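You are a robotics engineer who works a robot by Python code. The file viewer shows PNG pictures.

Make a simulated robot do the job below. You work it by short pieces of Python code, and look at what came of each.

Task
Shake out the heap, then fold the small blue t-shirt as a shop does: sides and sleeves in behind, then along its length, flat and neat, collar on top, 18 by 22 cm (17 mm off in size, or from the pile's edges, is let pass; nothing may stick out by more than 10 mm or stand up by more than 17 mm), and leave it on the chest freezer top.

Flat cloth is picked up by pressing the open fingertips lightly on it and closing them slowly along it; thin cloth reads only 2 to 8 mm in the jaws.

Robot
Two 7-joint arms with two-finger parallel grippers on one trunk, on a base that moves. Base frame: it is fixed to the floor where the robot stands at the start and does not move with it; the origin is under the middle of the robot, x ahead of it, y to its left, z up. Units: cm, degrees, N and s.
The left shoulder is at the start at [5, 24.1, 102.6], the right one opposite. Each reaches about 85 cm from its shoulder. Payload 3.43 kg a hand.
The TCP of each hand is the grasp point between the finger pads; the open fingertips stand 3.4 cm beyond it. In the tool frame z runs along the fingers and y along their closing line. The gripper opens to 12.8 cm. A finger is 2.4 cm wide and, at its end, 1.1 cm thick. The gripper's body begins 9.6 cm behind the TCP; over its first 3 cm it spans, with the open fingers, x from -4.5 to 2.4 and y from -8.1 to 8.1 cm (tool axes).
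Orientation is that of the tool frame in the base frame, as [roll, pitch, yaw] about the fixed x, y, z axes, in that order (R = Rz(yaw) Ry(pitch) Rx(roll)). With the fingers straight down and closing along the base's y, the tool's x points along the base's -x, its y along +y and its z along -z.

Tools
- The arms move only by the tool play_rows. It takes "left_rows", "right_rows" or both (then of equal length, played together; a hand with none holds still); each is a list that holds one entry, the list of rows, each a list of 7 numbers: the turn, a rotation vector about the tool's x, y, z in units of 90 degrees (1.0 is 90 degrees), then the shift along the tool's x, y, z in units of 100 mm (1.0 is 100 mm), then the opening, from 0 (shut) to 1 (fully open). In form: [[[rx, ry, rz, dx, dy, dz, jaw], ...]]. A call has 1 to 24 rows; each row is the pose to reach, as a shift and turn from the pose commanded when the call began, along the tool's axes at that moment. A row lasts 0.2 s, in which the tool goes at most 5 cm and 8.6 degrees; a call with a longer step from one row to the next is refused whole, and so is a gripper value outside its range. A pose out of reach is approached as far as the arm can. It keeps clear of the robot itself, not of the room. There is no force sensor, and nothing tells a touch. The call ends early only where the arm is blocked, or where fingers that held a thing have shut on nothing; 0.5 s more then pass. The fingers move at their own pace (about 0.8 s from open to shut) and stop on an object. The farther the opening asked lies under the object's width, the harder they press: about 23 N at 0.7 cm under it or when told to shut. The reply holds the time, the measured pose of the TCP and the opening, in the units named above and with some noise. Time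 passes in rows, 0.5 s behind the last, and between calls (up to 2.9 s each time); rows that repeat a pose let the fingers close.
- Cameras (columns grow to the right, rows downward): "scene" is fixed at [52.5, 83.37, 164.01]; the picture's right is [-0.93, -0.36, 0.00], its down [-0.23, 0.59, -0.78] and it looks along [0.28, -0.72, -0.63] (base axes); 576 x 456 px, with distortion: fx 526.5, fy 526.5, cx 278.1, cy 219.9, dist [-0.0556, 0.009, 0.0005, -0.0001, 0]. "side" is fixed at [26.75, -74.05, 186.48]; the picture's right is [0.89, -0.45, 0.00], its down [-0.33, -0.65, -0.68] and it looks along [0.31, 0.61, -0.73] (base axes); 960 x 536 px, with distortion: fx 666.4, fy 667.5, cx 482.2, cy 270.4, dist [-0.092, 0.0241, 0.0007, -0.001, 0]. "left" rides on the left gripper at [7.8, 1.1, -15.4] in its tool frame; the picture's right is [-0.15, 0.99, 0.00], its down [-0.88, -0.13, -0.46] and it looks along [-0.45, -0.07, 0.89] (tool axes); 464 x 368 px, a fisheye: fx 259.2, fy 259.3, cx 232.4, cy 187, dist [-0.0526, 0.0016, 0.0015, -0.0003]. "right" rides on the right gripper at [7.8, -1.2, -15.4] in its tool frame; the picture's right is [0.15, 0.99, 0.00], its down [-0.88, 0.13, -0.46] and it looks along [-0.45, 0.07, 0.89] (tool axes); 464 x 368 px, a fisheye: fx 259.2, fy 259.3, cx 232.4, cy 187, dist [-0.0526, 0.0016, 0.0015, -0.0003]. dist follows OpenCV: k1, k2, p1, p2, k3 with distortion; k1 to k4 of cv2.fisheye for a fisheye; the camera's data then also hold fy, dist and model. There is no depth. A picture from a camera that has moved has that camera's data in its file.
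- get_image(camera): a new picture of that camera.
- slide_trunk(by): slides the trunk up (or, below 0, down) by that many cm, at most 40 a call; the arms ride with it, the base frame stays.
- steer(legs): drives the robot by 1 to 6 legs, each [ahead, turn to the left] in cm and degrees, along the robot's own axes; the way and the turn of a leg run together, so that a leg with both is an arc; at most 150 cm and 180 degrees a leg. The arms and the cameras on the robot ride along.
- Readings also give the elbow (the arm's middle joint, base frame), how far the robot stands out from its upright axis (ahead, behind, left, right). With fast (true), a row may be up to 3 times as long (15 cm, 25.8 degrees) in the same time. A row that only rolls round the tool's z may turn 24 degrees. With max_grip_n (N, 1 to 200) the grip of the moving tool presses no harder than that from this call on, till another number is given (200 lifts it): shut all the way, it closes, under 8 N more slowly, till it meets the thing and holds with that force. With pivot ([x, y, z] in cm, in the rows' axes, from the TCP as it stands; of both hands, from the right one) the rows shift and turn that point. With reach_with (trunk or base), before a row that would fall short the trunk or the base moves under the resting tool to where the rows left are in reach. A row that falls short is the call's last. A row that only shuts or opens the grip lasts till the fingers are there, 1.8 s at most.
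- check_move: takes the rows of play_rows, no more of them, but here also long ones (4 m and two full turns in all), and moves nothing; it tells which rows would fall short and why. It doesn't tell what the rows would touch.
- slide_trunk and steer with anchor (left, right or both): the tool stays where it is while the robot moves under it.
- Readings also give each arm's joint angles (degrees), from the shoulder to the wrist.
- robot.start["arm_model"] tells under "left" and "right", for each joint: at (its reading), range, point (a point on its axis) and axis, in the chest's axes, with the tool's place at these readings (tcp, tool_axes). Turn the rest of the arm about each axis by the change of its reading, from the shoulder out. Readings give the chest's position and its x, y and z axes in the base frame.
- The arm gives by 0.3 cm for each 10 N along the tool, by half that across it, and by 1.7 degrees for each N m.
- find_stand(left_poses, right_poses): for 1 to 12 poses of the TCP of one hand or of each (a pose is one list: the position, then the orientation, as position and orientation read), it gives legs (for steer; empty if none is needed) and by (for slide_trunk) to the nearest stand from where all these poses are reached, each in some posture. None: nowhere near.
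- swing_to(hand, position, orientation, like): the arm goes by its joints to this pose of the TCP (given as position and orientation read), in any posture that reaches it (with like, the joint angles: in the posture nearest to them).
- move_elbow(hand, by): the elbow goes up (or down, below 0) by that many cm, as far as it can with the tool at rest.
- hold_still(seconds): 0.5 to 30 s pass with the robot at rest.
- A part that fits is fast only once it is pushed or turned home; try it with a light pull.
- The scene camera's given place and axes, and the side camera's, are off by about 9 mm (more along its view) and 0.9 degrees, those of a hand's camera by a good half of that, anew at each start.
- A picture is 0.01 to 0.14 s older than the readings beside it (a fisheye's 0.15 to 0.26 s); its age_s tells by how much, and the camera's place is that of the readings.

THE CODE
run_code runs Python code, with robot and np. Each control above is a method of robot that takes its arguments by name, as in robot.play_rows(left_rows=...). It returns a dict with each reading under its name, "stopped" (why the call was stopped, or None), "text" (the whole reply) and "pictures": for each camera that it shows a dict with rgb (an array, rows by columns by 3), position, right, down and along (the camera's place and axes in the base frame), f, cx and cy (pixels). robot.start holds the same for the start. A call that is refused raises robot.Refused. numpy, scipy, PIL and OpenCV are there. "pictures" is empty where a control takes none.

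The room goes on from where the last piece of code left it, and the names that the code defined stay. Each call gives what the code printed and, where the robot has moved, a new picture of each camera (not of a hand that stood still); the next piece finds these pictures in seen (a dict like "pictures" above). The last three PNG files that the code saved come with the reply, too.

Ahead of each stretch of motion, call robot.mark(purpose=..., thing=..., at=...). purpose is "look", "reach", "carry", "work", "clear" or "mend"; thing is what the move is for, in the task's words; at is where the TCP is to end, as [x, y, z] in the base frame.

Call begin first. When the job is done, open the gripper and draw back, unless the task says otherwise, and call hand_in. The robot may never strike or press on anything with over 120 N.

Request:
begin()

```text
The code runs in /workdir/runs/start0.
t: 0.0
left_position: [42.7, 22.57, 110.58]
left_orientation: [180.0, -0.1, -180.0]
left_gripper_width: 12.8
left_joint angles: [153.7, 30.4, -129.5, 80.2, 140.1, -101.5, 35.6]
left_elbow: [18.3, 38.4, 126.7]
right_position: [41.96, -13.34, 114.57]
right_orientation: [180.0, 0.0, -180.0]
right_gripper_width: 12.8
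right_joint angles: [154.9, 15.2, -128.6, 69.4, -29.6, 103.4, -140.9]
right_elbow: [19.0, -30.7, 129.5]
trunk travel left (down, up): [-19.7, 20.4]
robot x, y, heading: [-0.09, -0.36, -0.0]
stands out: [48.0, 28.0, 46.0, 38.0]
chest position: [0.0, -0.01, 102.58]
chest axes: [[1.0, 0.0, 0.0], [0.0, 1.0, 0.0], [0.0, 0.0, 1.0]]
at 0 s; pictures: scene, right, left, side
```

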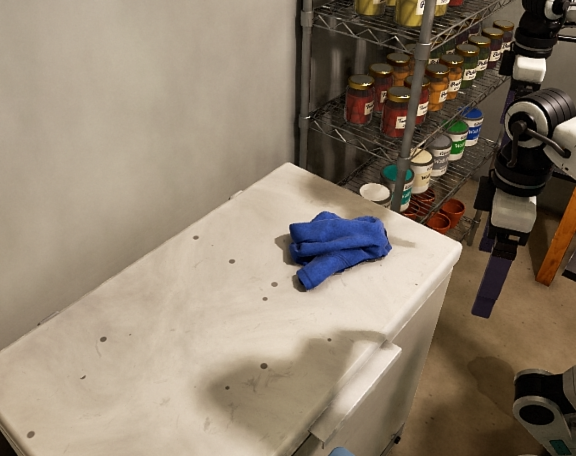

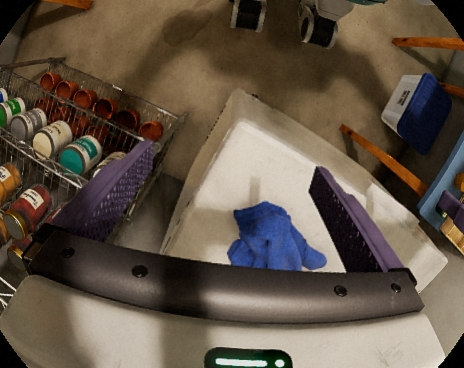

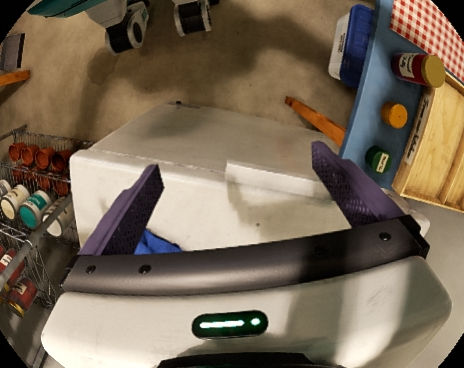

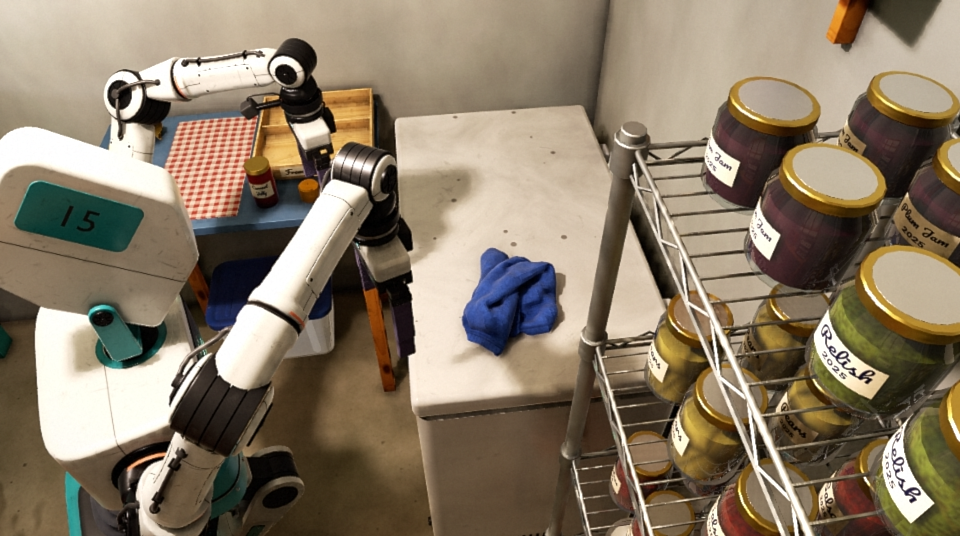

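```python
import cv2, json
from PIL import Image
S=robot.start
print(S.keys())
for k,v in S['pictures'].items():
    print(k,{kk:(vv if kk!='rgb' else vv.shape) for kk,vv in v.items()})
print(json.dumps(S['arm_model'],default=str))
def save(name,img,scale=1,box=None):
    if box is not None:
        img=img[box[1]:box[3],box[0]:box[2]]
    if scale!=1: img=cv2.resize(img,None,fx=scale,fy=scale,interpolation=cv2.INTER_CUBIC)
    Image.fromarray(np.ascontiguousarray(img).astype(np.uint8)).save(name)
save('a.png',S['pictures']['scene']['rgb'],2)
save('b.png',S['pictures']['side']['rgb'],3,(370,80,720,440))
```

```text
dict_keys(['stopped', 'text', 't', 'left_position', 'left_orientation', 'left_gripper_width', 'left_joint angles', 'left_elbow', 'right_position', 'right_orientation', 'right_gripper_width', 'right_joint angles', 'right_elbow', 'trunk travel left (down, up)', 'robot x, y, heading', 'stands out', 'chest position', 'chest axes', 'pictures', 'arm_model'])
scene {'position': array([ 52.5 ,  83.37, 164.01]), 'right': array([-0.9327, -0.3605,  0.    ]), 'down': array([-0.2278,  0.5894, -0.775 ]), 'along': array([ 0.2794, -0.7229, -0.6319]), 'f': 526.5, 'cx': 278.1, 'cy': 219.9, 'fy': 526.5, 'dist': array([-0.0556,  0.009 ,  0.0005, -0.0001,  0.    ]), 'model': 'radial', 'age_s': 0.114, 'rgb': (456, 576, 3)}
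right {'position': array([ 34.17, -14.42, 129.92]), 'right': array([-1.480e-01,  9.889e-01,  9.000e-04]), 'down': array([0.8799, 0.1313, 0.4568]), 'along': array([ 0.4516,  0.0684, -0.8895]), 'f': 259.2, 'cx': 232.4, 'cy': 187.0, 'fy': 259.3, 'dist': array([-0.0526,  0.0016,  0.0015, -0.0003]), 'model': 'fisheye', 'age_s': 0.261, 'rgb': (368, 464, 3)}
left {'position': array([ 34.89,  23.75, 125.96]), 'right': array([1.451e-01, 9.894e-01, 6.000e-04]), 'down': array([ 0.8811, -0.1295,  0.455 ]), 'along': array([ 0.4502, -0.0655, -0.8905]), 'f': 259.2, 'cx': 232.4, 'cy': 187.0, 'fy': 259.3, 'dist': array([-0.0526,  0.0016,  0.0015, -0.0003]), 'model': 'fisheye', 'age_s': 0.254, 'rgb': (368, 464, 3)}
side {'position': array([ 26.75, -74.05, 186.48]), 'right': array([ 0.893 , -0.4502,  0.    ]), 'down': array([-0.3286, -0.6519, -0.6834]), 'along': array([ 0.3076,  0.6102, -0.73  ]), 'f': 666.4, 'cx': 482.2, 'cy': 270.4, 'fy': 667.5, 'dist': array([-0.092 ,  0.0241,  0.0007, -0.001 ,  0.    ]), 'model': 'radial', 'age_s': 0.112, 'rgb': (536, 960, 3)}
{"left": {"at": [153.74, 30.35, -129.51, 80.21, 140.07, -101.54, 35.6], "range": [[-66.0, 170.0], [-23.0, 147.0], [-147.0, 147.0], [2.0, 144.0], [-164.0, 164.0], [-115.0, 115.0], [-172.0, 172.0]], "point": [[5.0, 17.67, 0.0], [5.0, 24.11, 0.0], [8.55, 28.81, 7.2], [18.32, 38.45, 24.13], [26.47, 34.2, 27.54], [42.73, 22.57, 31.59], [42.73, 22.57, 26.09]], "axis": [[0.0, -1.0, 0.0], [-0.8968, 0.0, 0.4424], [-0.3818, -0.5053, -0.7739], [0.5497, 0.549, -0.6297], [-0.7971, 0.5701, -0.1988], [-0.5819, -0.8133, 0.0007], [0.0015, -0.0002, 1.0]], "slides": [false, false, false, false, false, false, false], "tcp": [42.7, 22.57, 7.99], "tool_axes": [[-1.0, -0.0004, 0.0015], [-0.0004, 1.0, 0.0002], [-0.0015, 0.0002, -1.0]]}, "right": {"at":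 [154.86, 15.21, -128.61, 69.42, -29.57, 103.43, -140.9], "range": [[-66.0, 170.0], [-23.0, 147.0], [-147.0, 147.0], [2.0, 144.0], [-164.0, 164.0], [-115.0, 115.0], [-172.0, 172.0]], "point": [[5.0, -17.68, 0.0], [5.0, -24.12, 0.0], [8.81, -26.55, 8.12], [19.01, -30.74, 26.92], [26.57, -25.87, 30.85], [41.96, -13.35, 35.59], [41.96, -13.35, 30.09]], "axis": [[0.0, -1.0, 0.0], [0.9052, 0.0, -0.4249], [0.41, -0.2623, 0.8736], [-0.6379, 0.6021, 0.4802], [0.7545, 0.6137, 0.2326], [-0.6311, 0.7757, 0.0002], [0.0001, 0.0004, -1.0]], "slides": [false, false, false, false, false, false, false], "tcp": [41.96, -13.34, 11.99], "tool_axes": [[-1.0, -0.0006, -0.0001], [-0.0006, 1.0, 0.0004], [0.0001, 0.0004, -1.0]]}}
at 0 s; pictures: a.png, b.png
```

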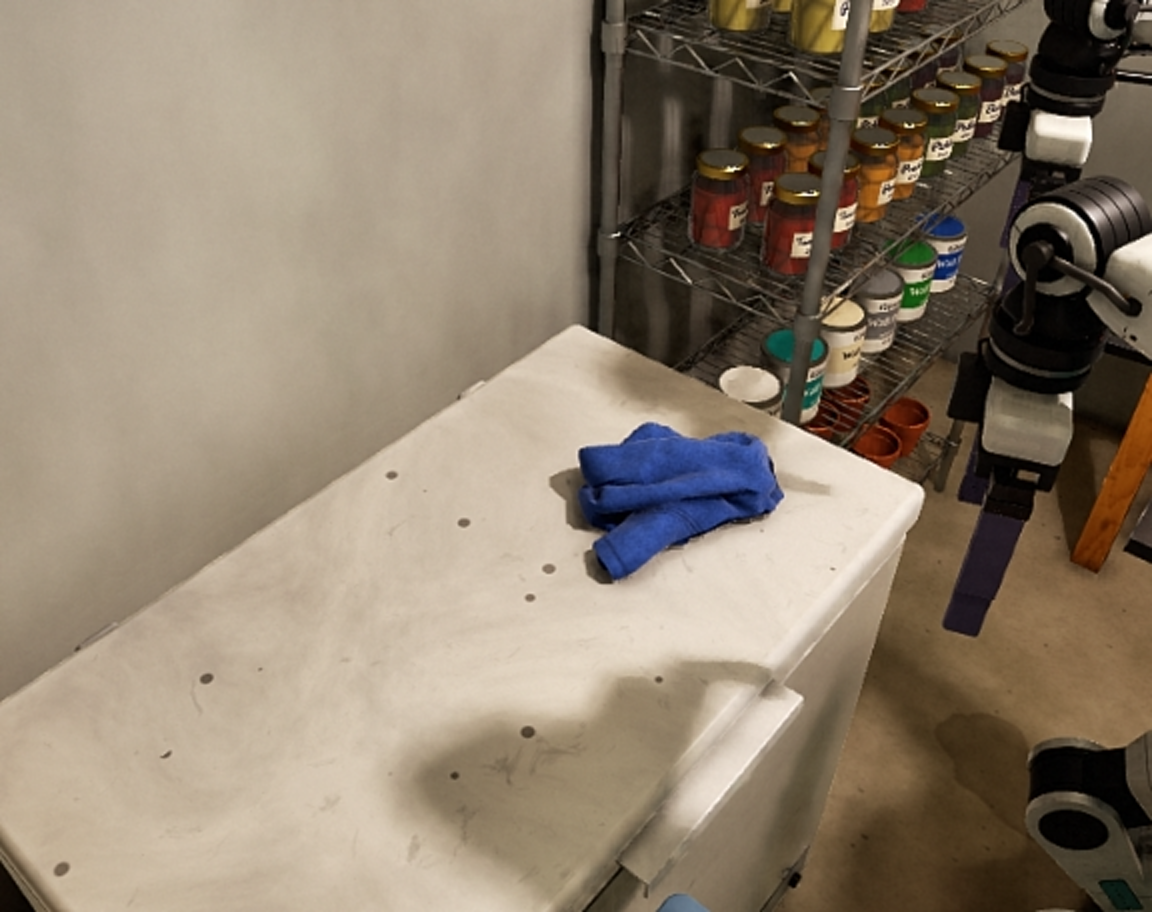

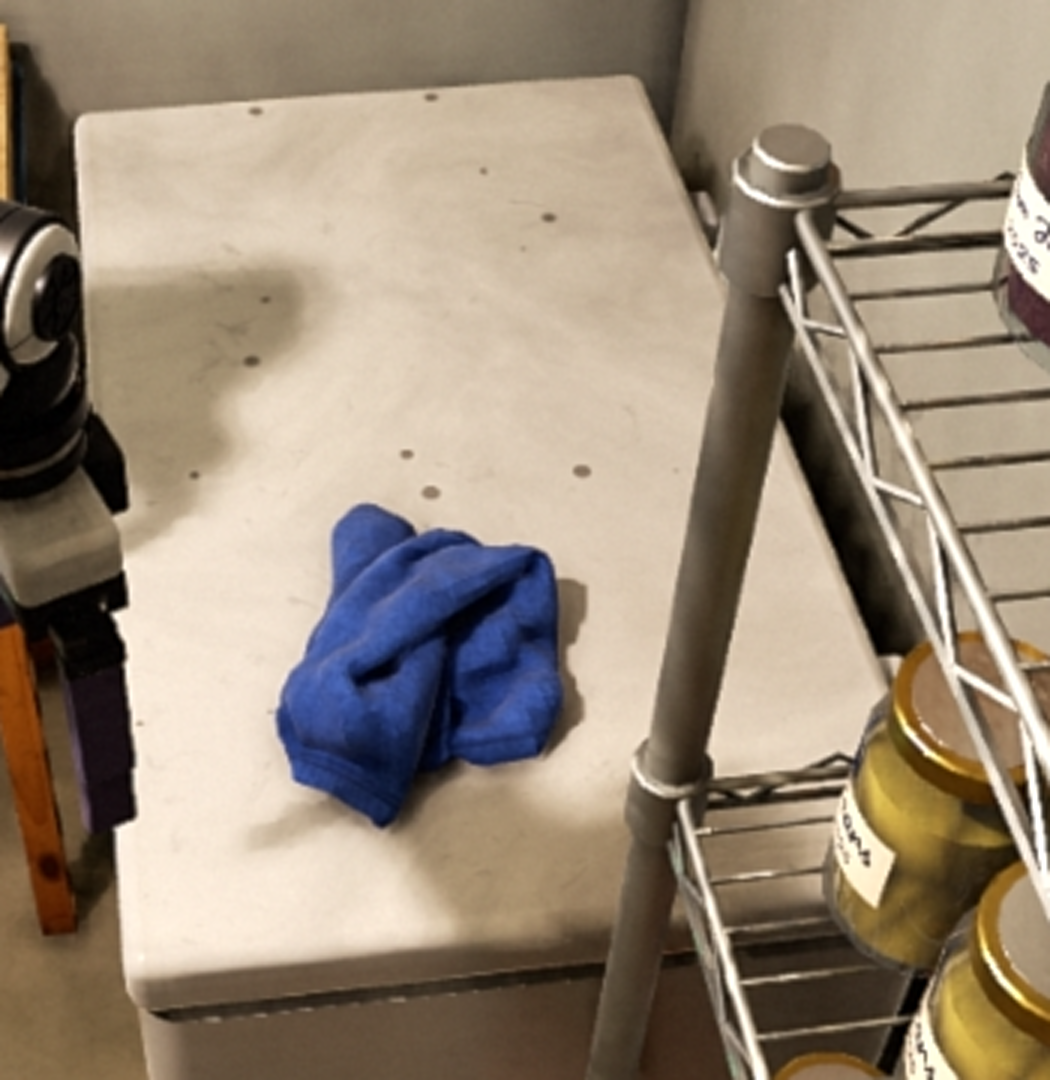

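```python
from scipy.spatial.transform import Rotation as Rot
from scipy.optimize import least_squares
def Kmat(c): return np.array([[c['f'],0,c['cx']],[0,c.get('fy',c['f']),c['cy']],[0,0,1.]])
def Rc(c):
    M=np.array([c['right'],c['down'],c['along']],float).T
    u,_,vt=np.linalg.svd(M); return u@vt
def ray(c,uv):
    p=np.array(uv,float).reshape(-1,1,2)
    if c['model']=='fisheye': n=cv2.fisheye.undistortPoints(p,Kmat(c),np.array(c['dist'],float))
    else: n=cv2.undistortPoints(p,Kmat(c),np.array(c['dist'],float))
    n=n.reshape(-1,2); d=np.c_[n,np.ones(len(n))]@Rc(c).T
    return d/np.linalg.norm(d,axis=1,keepdims=True)
def proj(c,P):
    P=np.array(P,float).reshape(-1,3); q=(P-np.array(c['position']))@Rc(c)
    x=q[:,0];y=q[:,1];z=q[:,2]; d=np.array(c['dist'],float)
    if c['model']=='fisheye':
        r=np.hypot(x,y)+1e-12; th=np.arctan2(r,z); td=th*(1+d[0]*th**2+d[1]*th**4+d[2]*th**6+d[3]*th**8)
        u=td*x/r; v=td*y/r
    else:
        a=x/z;b=y/z;r2=a*a+b*b; k=1+d[0]*r2+d[1]*r2**2+d[4]*r2**3
        u=a*k+2*d[2]*a*b+d[3]*(r2+2*a*a); v=b*k+d[2]*(r2+2*b*b)+2*d[3]*a*b
    return np.c_[c['f']*u+c['cx'],c.get('fy',c['f'])*v+c['cy']]
def onz(c,uv,z):
    d=ray(c,uv); o=np.array(c['position'],float); t=(z-o[2])/d[:,2]; return o+d*t[:,None]
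def tri(obs):
    A=np.zeros((3,3));b=np.zeros(3);L=[]
    for c,uv in obs:
        d=ray(c,uv)[0];o=np.array(c['position'],float);M=np.eye(3)-np.outer(d,d);A+=M;b+=M@o;L.append((M,o))
    p=np.linalg.solve(A,b); return p,[round(float(np.linalg.norm(M@(p-o))),2) for M,o in L]
np.set_printoptions(precision=2,suppress=True,linewidth=160)
sc=S['pictures']['scene'];sd=S['pictures']['side']
s2=lambda u,v:((u+.5)/2-.5,(v+.5)/2-.5)
s3=lambda u,v:((u+.5)/3-.5+370,(v+.5)/3-.5+80)
spots={'B':((464,522),(581,470)),'C':((548,568),(431,492)),'D':((529,597),(406,454)),'E':((206,678),(548,217)),'F':((527,732),(252,360)),'G':((455,775),(265,299)),'H':((659,679),(194,475)),'I':((62,868),(431,97)),'J':((166,754),(484,171))}
for k,(a,b) in spots.items():
    print(k,*tri([(sc,s2(*a)),(sd,s3(*b))]))
```

```text
B [90.27 11.2  86.16] [0.82, 0.82]
C [79.49 14.11 86.06] [0.83, 0.83]
D [79.78 18.44 86.02] [0.84, 0.84]
E [103.78  38.53  86.01] [0.76, 0.76]
F [74.09 33.02 85.9 ] [0.73, 0.73]
G [78.12 39.24 85.92] [0.73, 0.73]
H [64.96 23.32 85.95] [0.74, 0.74]
I [103.5   58.47  85.94] [0.66, 0.66]
J [102.25  46.62  85.93] [0.73, 0.73]
at 0 s; pictures: none, as the robot has not moved
```

```python
def topview(c,z,x0,x1,y0,y1,res=5,frame=None,grid=10):
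    # picture up = +x, left = +y (in frame)
    xs=x1-(np.arange(int((x1-x0)*res))+.5)/res; ys=y1-(np.arange(int((y1-y0)*res))+.5)/res
    X,Y=np.meshgrid(xs,ys,indexing='ij'); P=np.c_[X.ravel(),Y.ravel(),np.full(X.size,z)]
    if frame is not None: P=frame(P)
    uv=proj(c,P); q=(P-np.array(c['position']))@Rc(c)
    bad=(q[:,2]<=0.1*np.linalg.norm(q,axis=1)) if c['model']=='fisheye' else (q[:,2]<0.7*np.linalg.norm(q,axis=1))
    uv[bad]=-100
    m=uv.reshape(len(xs),len(ys),2).astype(np.float32)
    im=cv2.remap(c['rgb'],m[...,0],m[...,1],cv2.INTER_CUBIC).copy()
    if grid:
        ov=im.copy()
        for x in np.arange(np.ceil(x0/grid)*grid,x1,grid):
            r=int((x1-x)*res); cv2.line(ov,(0,r),(im.shape[1],r),(255,255,0),1)
        for y in np.arange(np.ceil(y0/grid)*grid,y1,grid):
            cc=int((y1-y)*res); cv2.line(ov,(cc,0),(cc,im.shape[0]),(255,255,0),1)
        im=cv2.addWeighted(ov,.3,im,.7,0)
        for x in np.arange(np.ceil(x0/grid)*grid,x1,grid):
            r=int((x1-x)*res); cv2.putText(im,'%g'%x,(2,r-2),0,.4,(255,0,0),1)
        for y in np.arange(np.ceil(y0/grid)*grid,y1,grid):
            cc=int((y1-y)*res); cv2.putText(im,'%g'%y,(cc+2,12),0,.4,(255,0,0),1)
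    return im
a=topview(sc,86,20,140,-60,110,4);b=topview(sd,86,20,140,-60,110,4)
save('a.png',np.vstack([a,b]))
a=topview(S['pictures']['left'],86,20,140,-60,110,4);b=topview(S['pictures']['right'],86,20,140,-60,110,4)
save('b.png',np.vstack([a,b]))
```

```text
at 0 s; pictures: a.png, b.png
```

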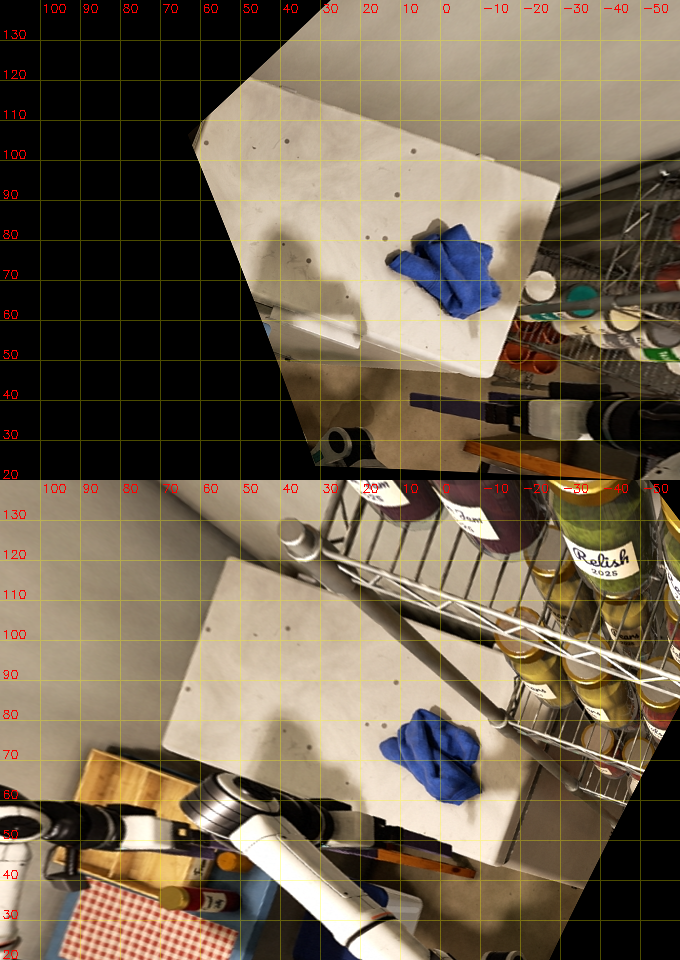

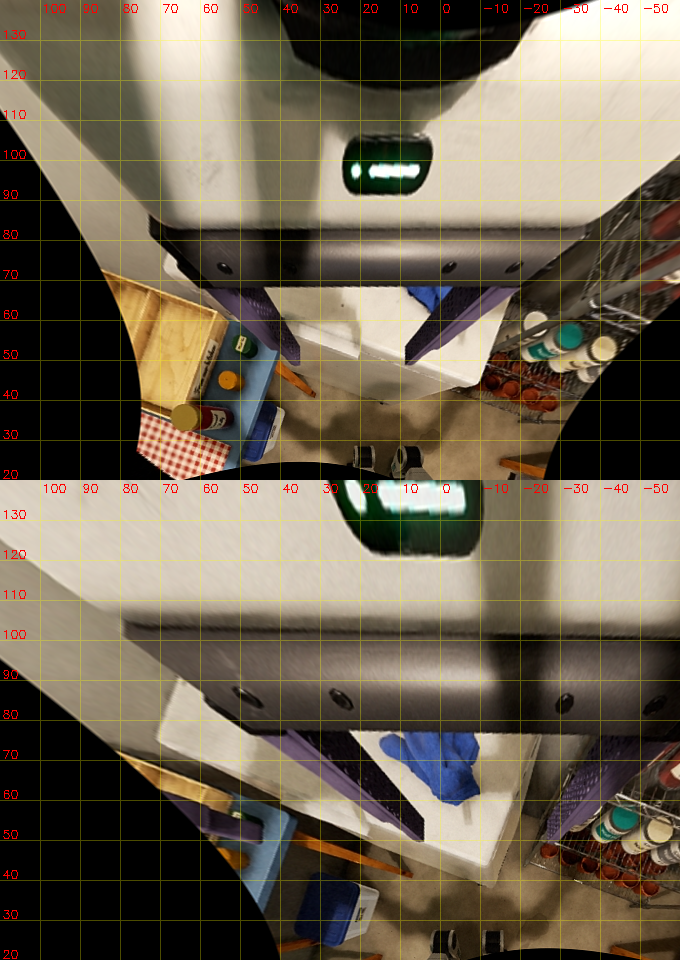

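```python
import time
def grab(cam,n=1):
    ims=[]
    for i in range(n):
        r=robot.get_image(camera=cam); c=dict(r['pictures'][cam]); ims.append(c['rgb'].astype(np.float32))
    c['rgb']=np.clip(np.mean(ims,0)+.5,0,255).astype(np.uint8); c['f32']=np.mean(ims,0); return c
t0=time.time()
r=robot.get_image(camera='scene'); print(r['text'], r.keys())
sc=grab('scene',6);sd=grab('side',6);rc=grab('right',6)
print(time.time()-t0)
def enh(img,g=0.6):
    x=img.astype(np.float32)/255; return np.clip(x**g*255,0,255).astype(np.uint8)
save('a.png',enh(sc['rgb'],.7),8,(280,200,400,300))
save('b.png',enh(sd['rgb'],.7),8,(450,240,570,360))
save('c.png',enh(rc['rgb'],.7),8,(215,190,335,280))
```

```text
taken dict_keys(['stopped', 'text', 'taken', 'pictures'])
6.955047369003296
at 0 s; pictures: a.png, b.png, c.png
```

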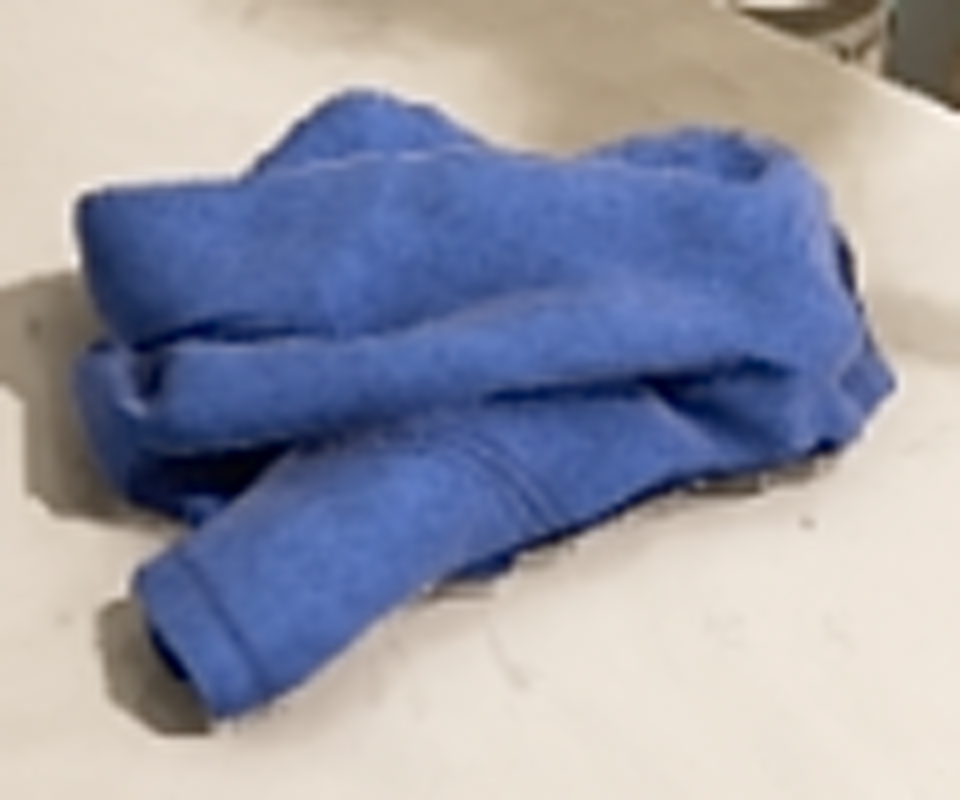

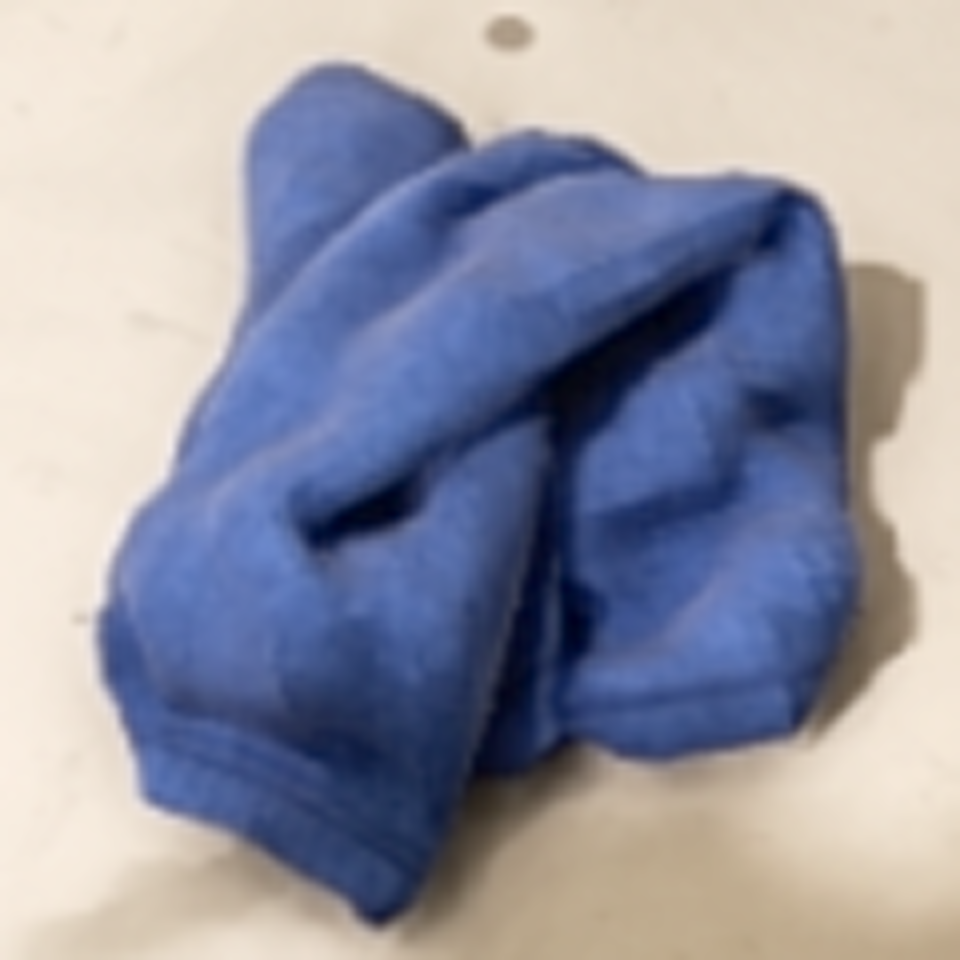

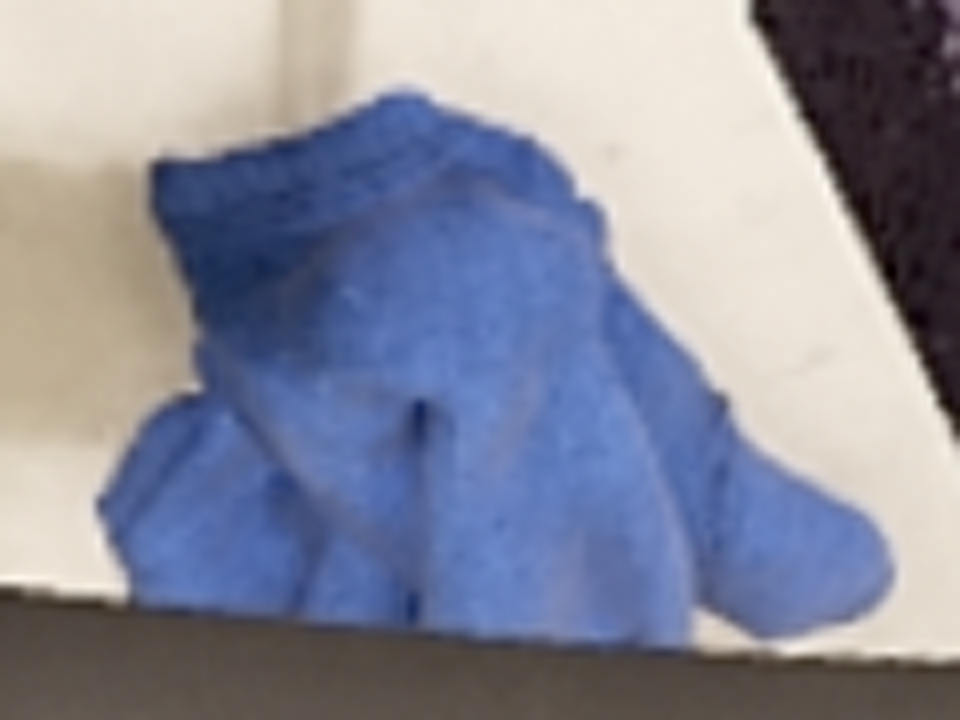

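```python
lc=grab('left',4)
save('a.png',lc['rgb'],3)
save('b.png',rc['rgb'],3)
save('c.png',sd['rgb'],2,(0,0,720,536))
```

```text
at 0 s; pictures: a.png, b.png, c.png
```

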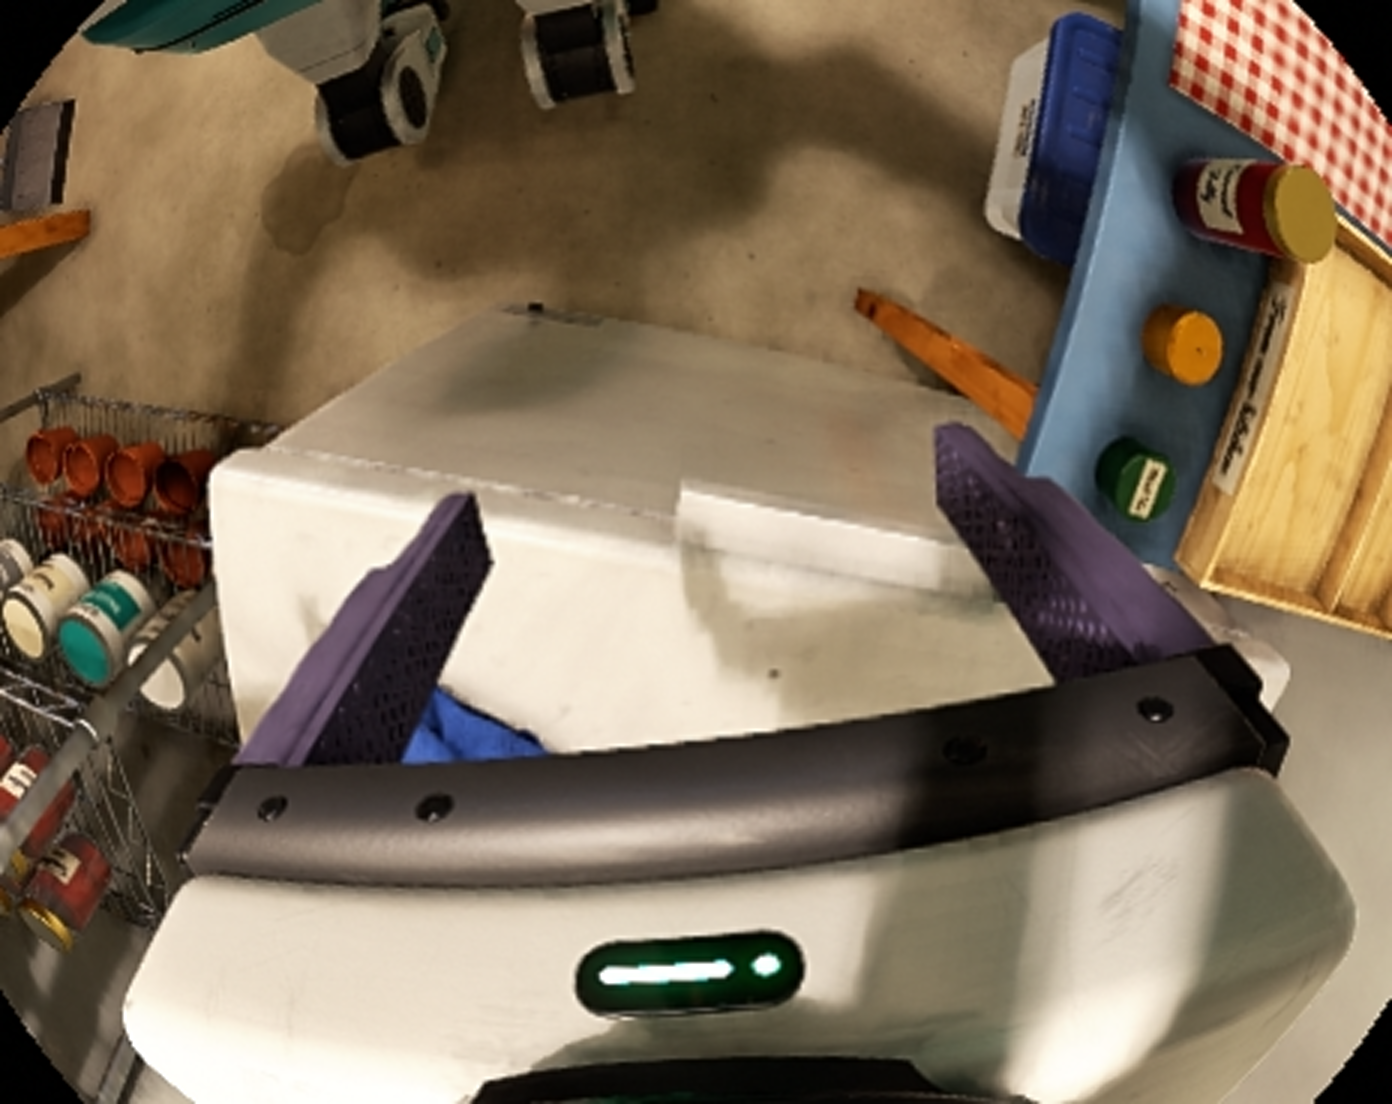

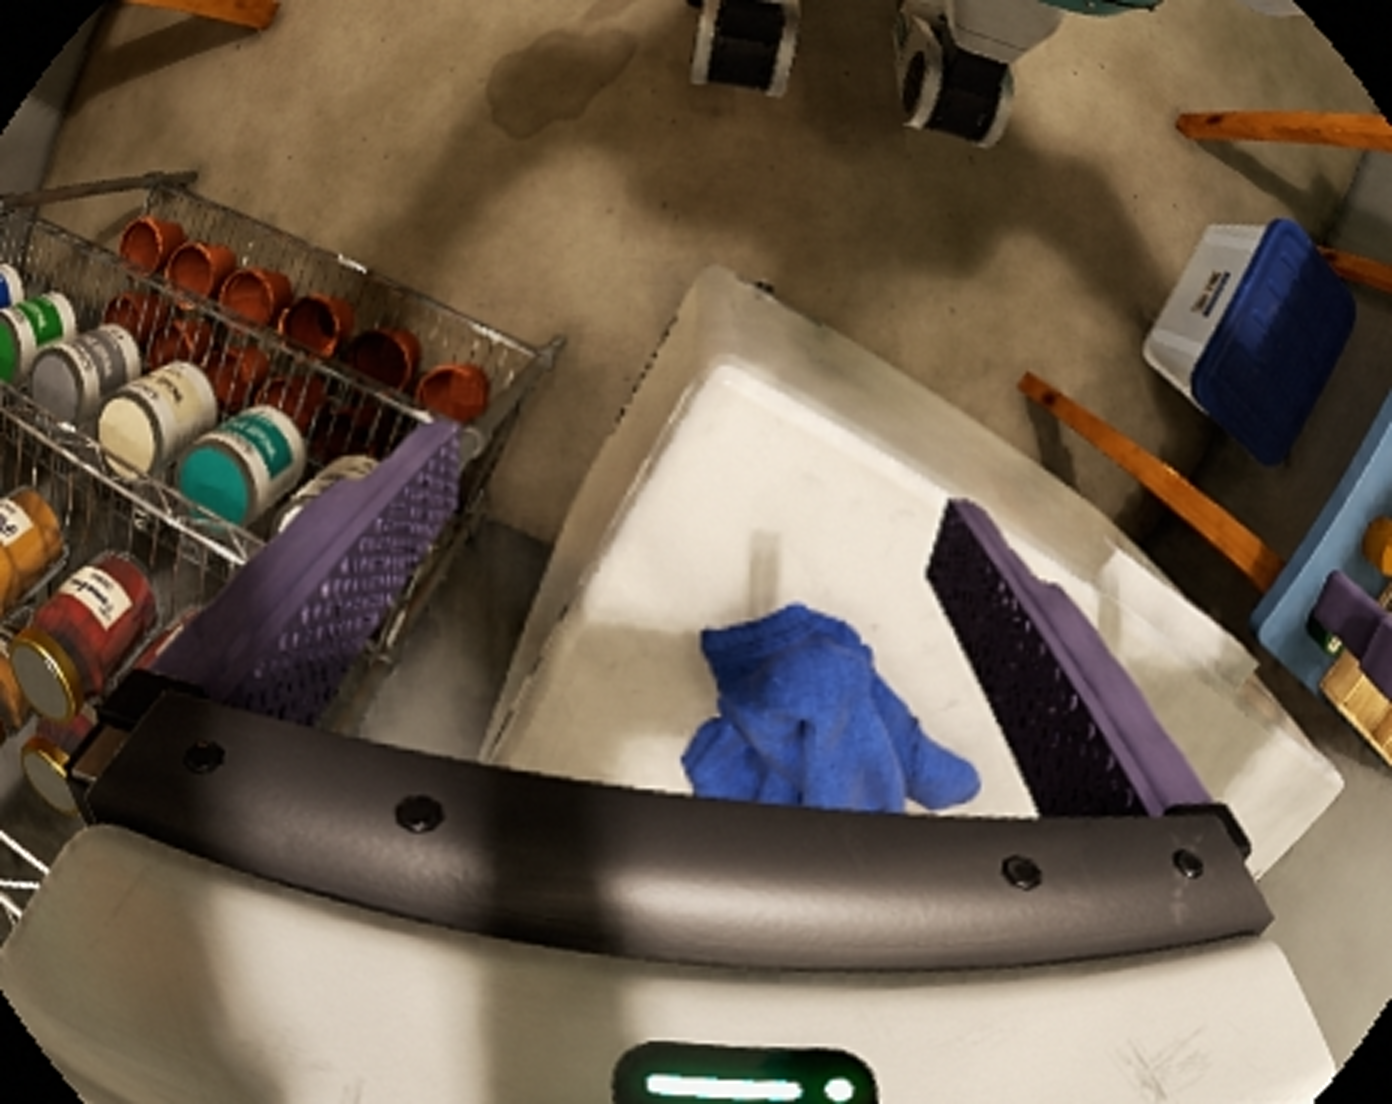

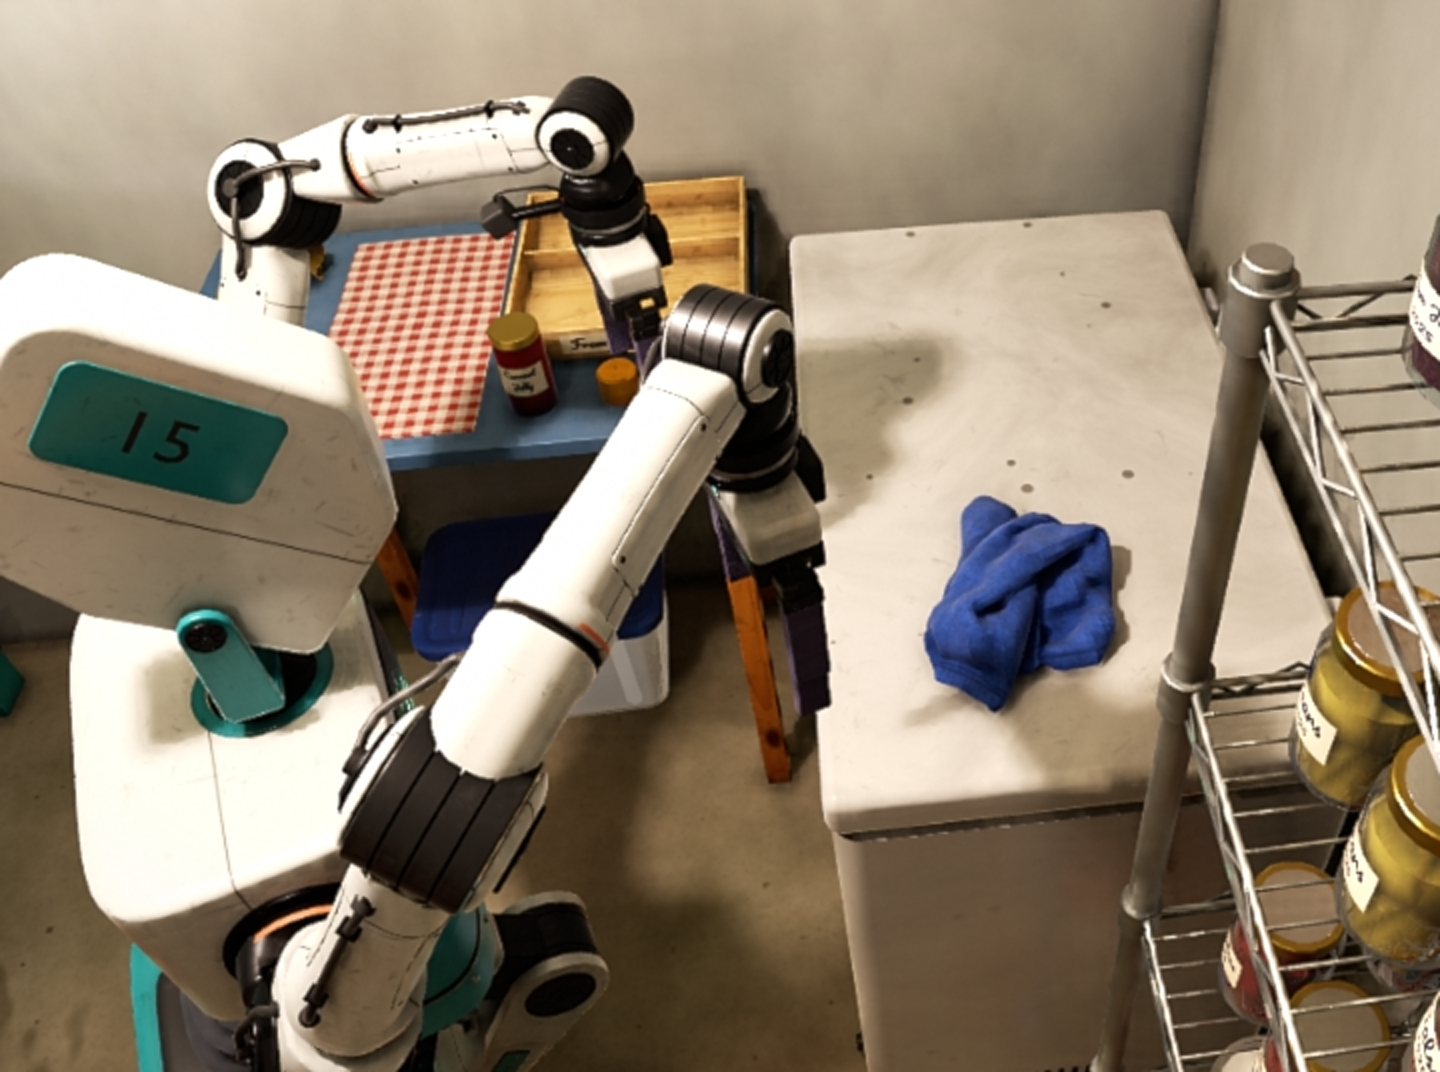

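```python
h3=lambda u,v:((u+.5)/3-.5,(v+.5)/3-.5)
print('leg foot',*tri([(lc,h3(858,298)),(rc,h3(1022,382)),(sd,s2(778,780))]))
print('orange cap',*tri([(lc,h3(1194,349)),(sd,s2(616,370))]))
print('jam lid',*tri([(lc,h3(1300,213)),(sd,s2(513,328))]))
print('table corner',*tri([(rc,h3(1262,632)),(sc,s2(672,897))]))
print('shelf foot',onz(rc,[h3(562,342),h3(195,177)],0))
print('spot H',*tri([(lc,h3(773,673)),(sd,s3(194,475)),(sc,s2(659,679))]), onz(lc,[h3(773,673)],86))
print('shelf collar',*tri([(sc,s2(848,102)),(sd,s2(1140,905))]),*tri([(sc,s2(848,102)),(sd,s2(1185,690))]))
print('post top',onz(sd,[s2(1265,262)],150))
print('knee',*tri([(lc,h3(345,165)),(rc,h3(697,80))]),*tri([(lc,h3(630,92)),(rc,h3(990,146))]))
print('corners side',onz(sd,[s2(793,238),s2(1166,210),s2(822,812)],86))
print('corners scene',onz(sc,[s2(577,324),s2(921,487)],86))
print('wall corner at lid height', onz(sd,[s2(1190,235)],86))
for n,(a,b) in {'collar tip':((893,385),(140,795)),'sleeve top':((135,575),(340,65)),'peak':((80,195),(800,190))}.items():
    print(n,*tri([(sc,((a[0]+.5)/8-.5+280,(a[1]+.5)/8-.5+200)),(sd,((b[0]+.5)/8-.5+450,(b[1]+.5)/8-.5+240))]))
```

```text
leg foot [54.09 47.3   1.35] [0.18, 0.77, 0.75]
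orange cap [44.69 52.31 86.84] [0.12, 0.12]
jam lid [35.12 54.58 94.83] [0.33, 0.33]
table corner [58.16 41.63 83.17] [0.72, 0.72]
shelf foot [[  61.89  -33.62    0.  ]
 [  32.17 -112.4     0.  ]]
spot H [64.73 23.78 85.57] [0.91, 0.39, 1.22] [[63.55 24.34 86.  ]]
shelf collar [ 59.  -44.3 114.3] [5.49, 5.49] [ 62.61 -35.3  119.19] [0.8, 0.8]
post top [[ 62.88 -33.84 150.  ]]
knee [ 20.27 -16.65  37.78] [0.64, 0.64] [20.74 18.39 39.92] [0.59, 0.59]
corners side [[ 73.5   69.15  86.  ]
 [121.27  52.66  86.  ]
 [ 43.47 -13.25  86.  ]]
corners scene [[ 93.43 -30.17  86.  ]
 [ 45.99 -12.87  86.  ]]
wall corner at lid height [[120.88  46.19  86.  ]]
collar tip [59.31 -4.89 86.54] [0.85, 0.85]
sleeve top [74.39 12.51 89.21] [1.77, 1.77]
peak [80.68  1.37 91.48] [1.01, 1.01]
at 0 s; pictures: none, as the robot has not moved
```

```python
TH=np.radians(-19.2); O=np.array([44.7,-13.1,0.])
RF=Rot.from_euler('z',TH).as_matrix()
def F2B(p): return np.array(p,float)@RF.T+O
def B2F(p): return (np.array(p,float)-O)@RF
print(B2F([[73.5,69.15,86],[121.27,52.66,86],[43.47,-13.25,86],[93.43,-30.17,86],[45.99,-12.87,86]]))
print('box',B2F(onz(lc,[h3(990,215),h3(1015,60)],0)),B2F(onz(rc,[h3(1145,352),h3(1210,228)],0)), 'leg',B2F([54.1,47.3,0]),B2F(onz(rc,[h3(1180,125)],0)))
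print('freezer foot',B2F(onz(rc,[h3(712,268)],3)),B2F(onz(lc,[h3(500,307)],3)))
print('handle',B2F(tri([(lc,h3(682,482)),(sc,s2(802,700))])[0]),B2F(onz(sc,[s2(645,880)],81)))
def drive(legs,p=(0,0,0)):
    x,y,h=p;h=np.radians(h)
    for a,t in legs:
        t=np.radians(t)
        ch=a*np.sinc(t/2/np.pi); x+=ch*np.cos(h+t/2); y+=ch*np.sin(h+t/2); h+=t
    return np.array([x,y,np.degrees(h)])
tg=F2B([-34,24,0])
f=lambda q:drive([[3,q[0]],[q[1],0],[6,-q[0]-19.2],[3,0]])[:2]-tg[:2]
q=least_squares(f,[55,20]).x; legs=[[3,q[0]],[q[1],0],[6,-q[0]-19.2],[3,0]]; print(tg,legs)
```

```text
[[ 0.15 87.15 86.  ]
 [50.68 87.28 86.  ]
 [-1.11 -0.55 86.  ]
 [51.63 -0.09 86.  ]
 [ 1.14  0.64 86.  ]]
box [[-31.11  79.31   0.  ]
 [-60.65  78.03   0.  ]] [[-30.74  81.5    0.  ]
 [-61.68  80.76   0.  ]] leg [-10.99  60.13   0.  ] [[-74.96  63.89   0.  ]]
freezer foot [[-0.06  2.9   3.  ]] [[0.93 3.34 3.  ]]
handle [-4.02 33.61 83.95] [[-1.44 55.34 81.  ]]
[20.48 20.75  0.  ] [[3, np.float64(61.24790306211607)], [np.float64(20.869620780896536), 0], [6, np.float64(-80.44790306211607)], [3, 0]]
at 0 s; pictures: none, as the robot has not moved
```

```python
robot.mark(purpose='reach',thing='small blue t-shirt',at=[58,-3,122])
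r=robot.slide_trunk(by=11); print(r['text'])
r=robot.steer(legs=[[float(a),float(b)] for a,b in legs]); print(r['text'])
```

```text
t: 1.8
left_position: [42.72, 22.6, 121.53]
left_orientation: [180.0, -0.1, -180.0]
left_gripper_width: 12.8
left_joint angles: [153.6, 30.5, -129.3, 80.3, 139.9, -101.6, 35.7]
left_elbow: [18.4, 38.5, 137.7]
right_position: [41.96, -13.33, 125.54]
right_orientation: [180.0, 0.0, -180.0]
right_gripper_width: 12.8
right_joint angles: [154.8, 15.3, -128.4, 69.6, -29.7, 103.4, -140.7]
right_elbow: [19.0, -30.8, 140.5]
trunk travel left (down, up): [-30.7, 9.4]
robot x, y, heading: [-0.09, -0.36, -0.0]
stands out: [48.0, 28.0, 46.0, 38.0]
chest position: [0.02, -0.0, 113.6]
chest axes: [[1.0, 0.0, -0.0002], [0.0, 1.0, 0.0], [0.0002, 0.0, 1.0]]
t: 10.4
left_position: [67.95, 30.49, 121.55]
left_orientation: [-180.0, -0.1, 162.8]
left_gripper_width: 12.8
left_joint angles: [153.5, 30.5, -129.1, 80.3, 139.8, -101.7, 35.9]
left_elbow: [49.4, 53.0, 137.6]
right_position: [56.65, -3.58, 125.53]
right_orientation: [180.0, 0.0, 162.8]
right_gripper_width: 12.8
right_joint angles: [154.6, 15.4, -128.2, 69.4, -29.9, 103.5, -140.7]
right_elbow: [29.6, -13.4, 140.4]
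trunk travel left (down, up): [-30.7, 9.4]
robot x, y, heading: [20.66, 21.73, -17.3]
stands out: [48.0, 28.0, 46.0, 38.0]
chest position: [20.5, 21.64, 113.59]
chest axes: [[0.9549, -0.2968, -0.0006], [0.2968, 0.9549, 0.0], [0.0006, -0.0002, 1.0]]
at 10 s; pictures: scene, right, left, side
```

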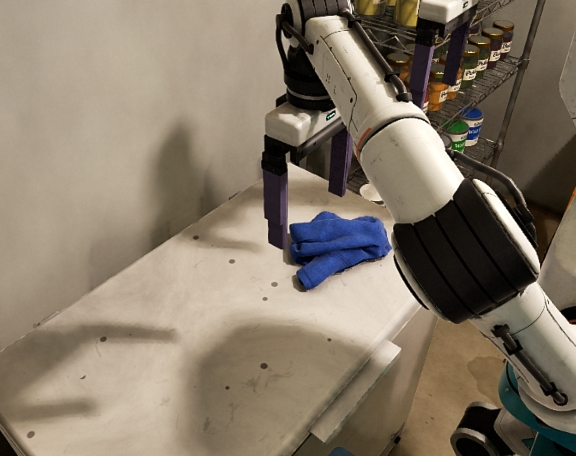

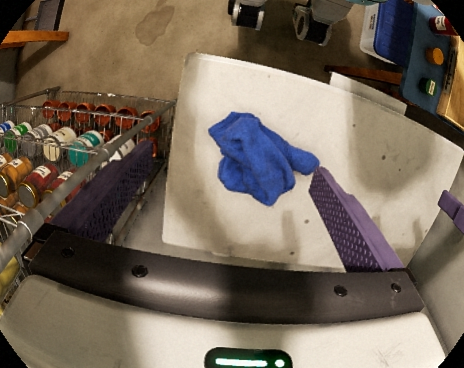

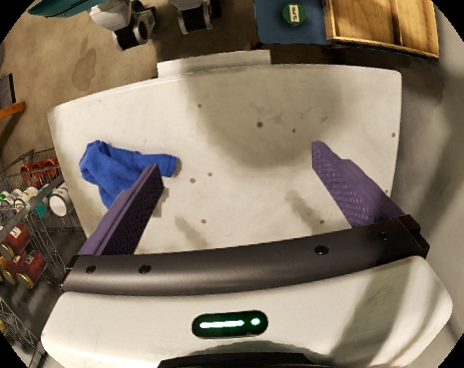

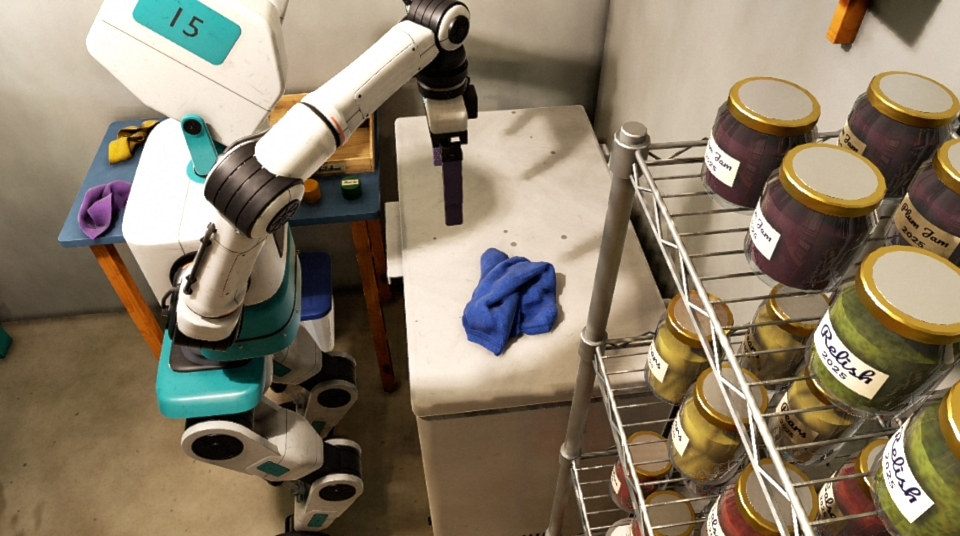

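```python
L0,R0=lc,rc
L1=grab('left',6);R1=grab('right',6)
ST=r
save('a.png',L1['rgb'],3,(30,30,440,280))
save('b.png',R1['rgb'],4,(150,40,464,290))
save('c.png',enh(R1['rgb'],.7),8,(200,100,330,215))
```

```text
at 10 s; pictures: a.png, b.png, c.png
```

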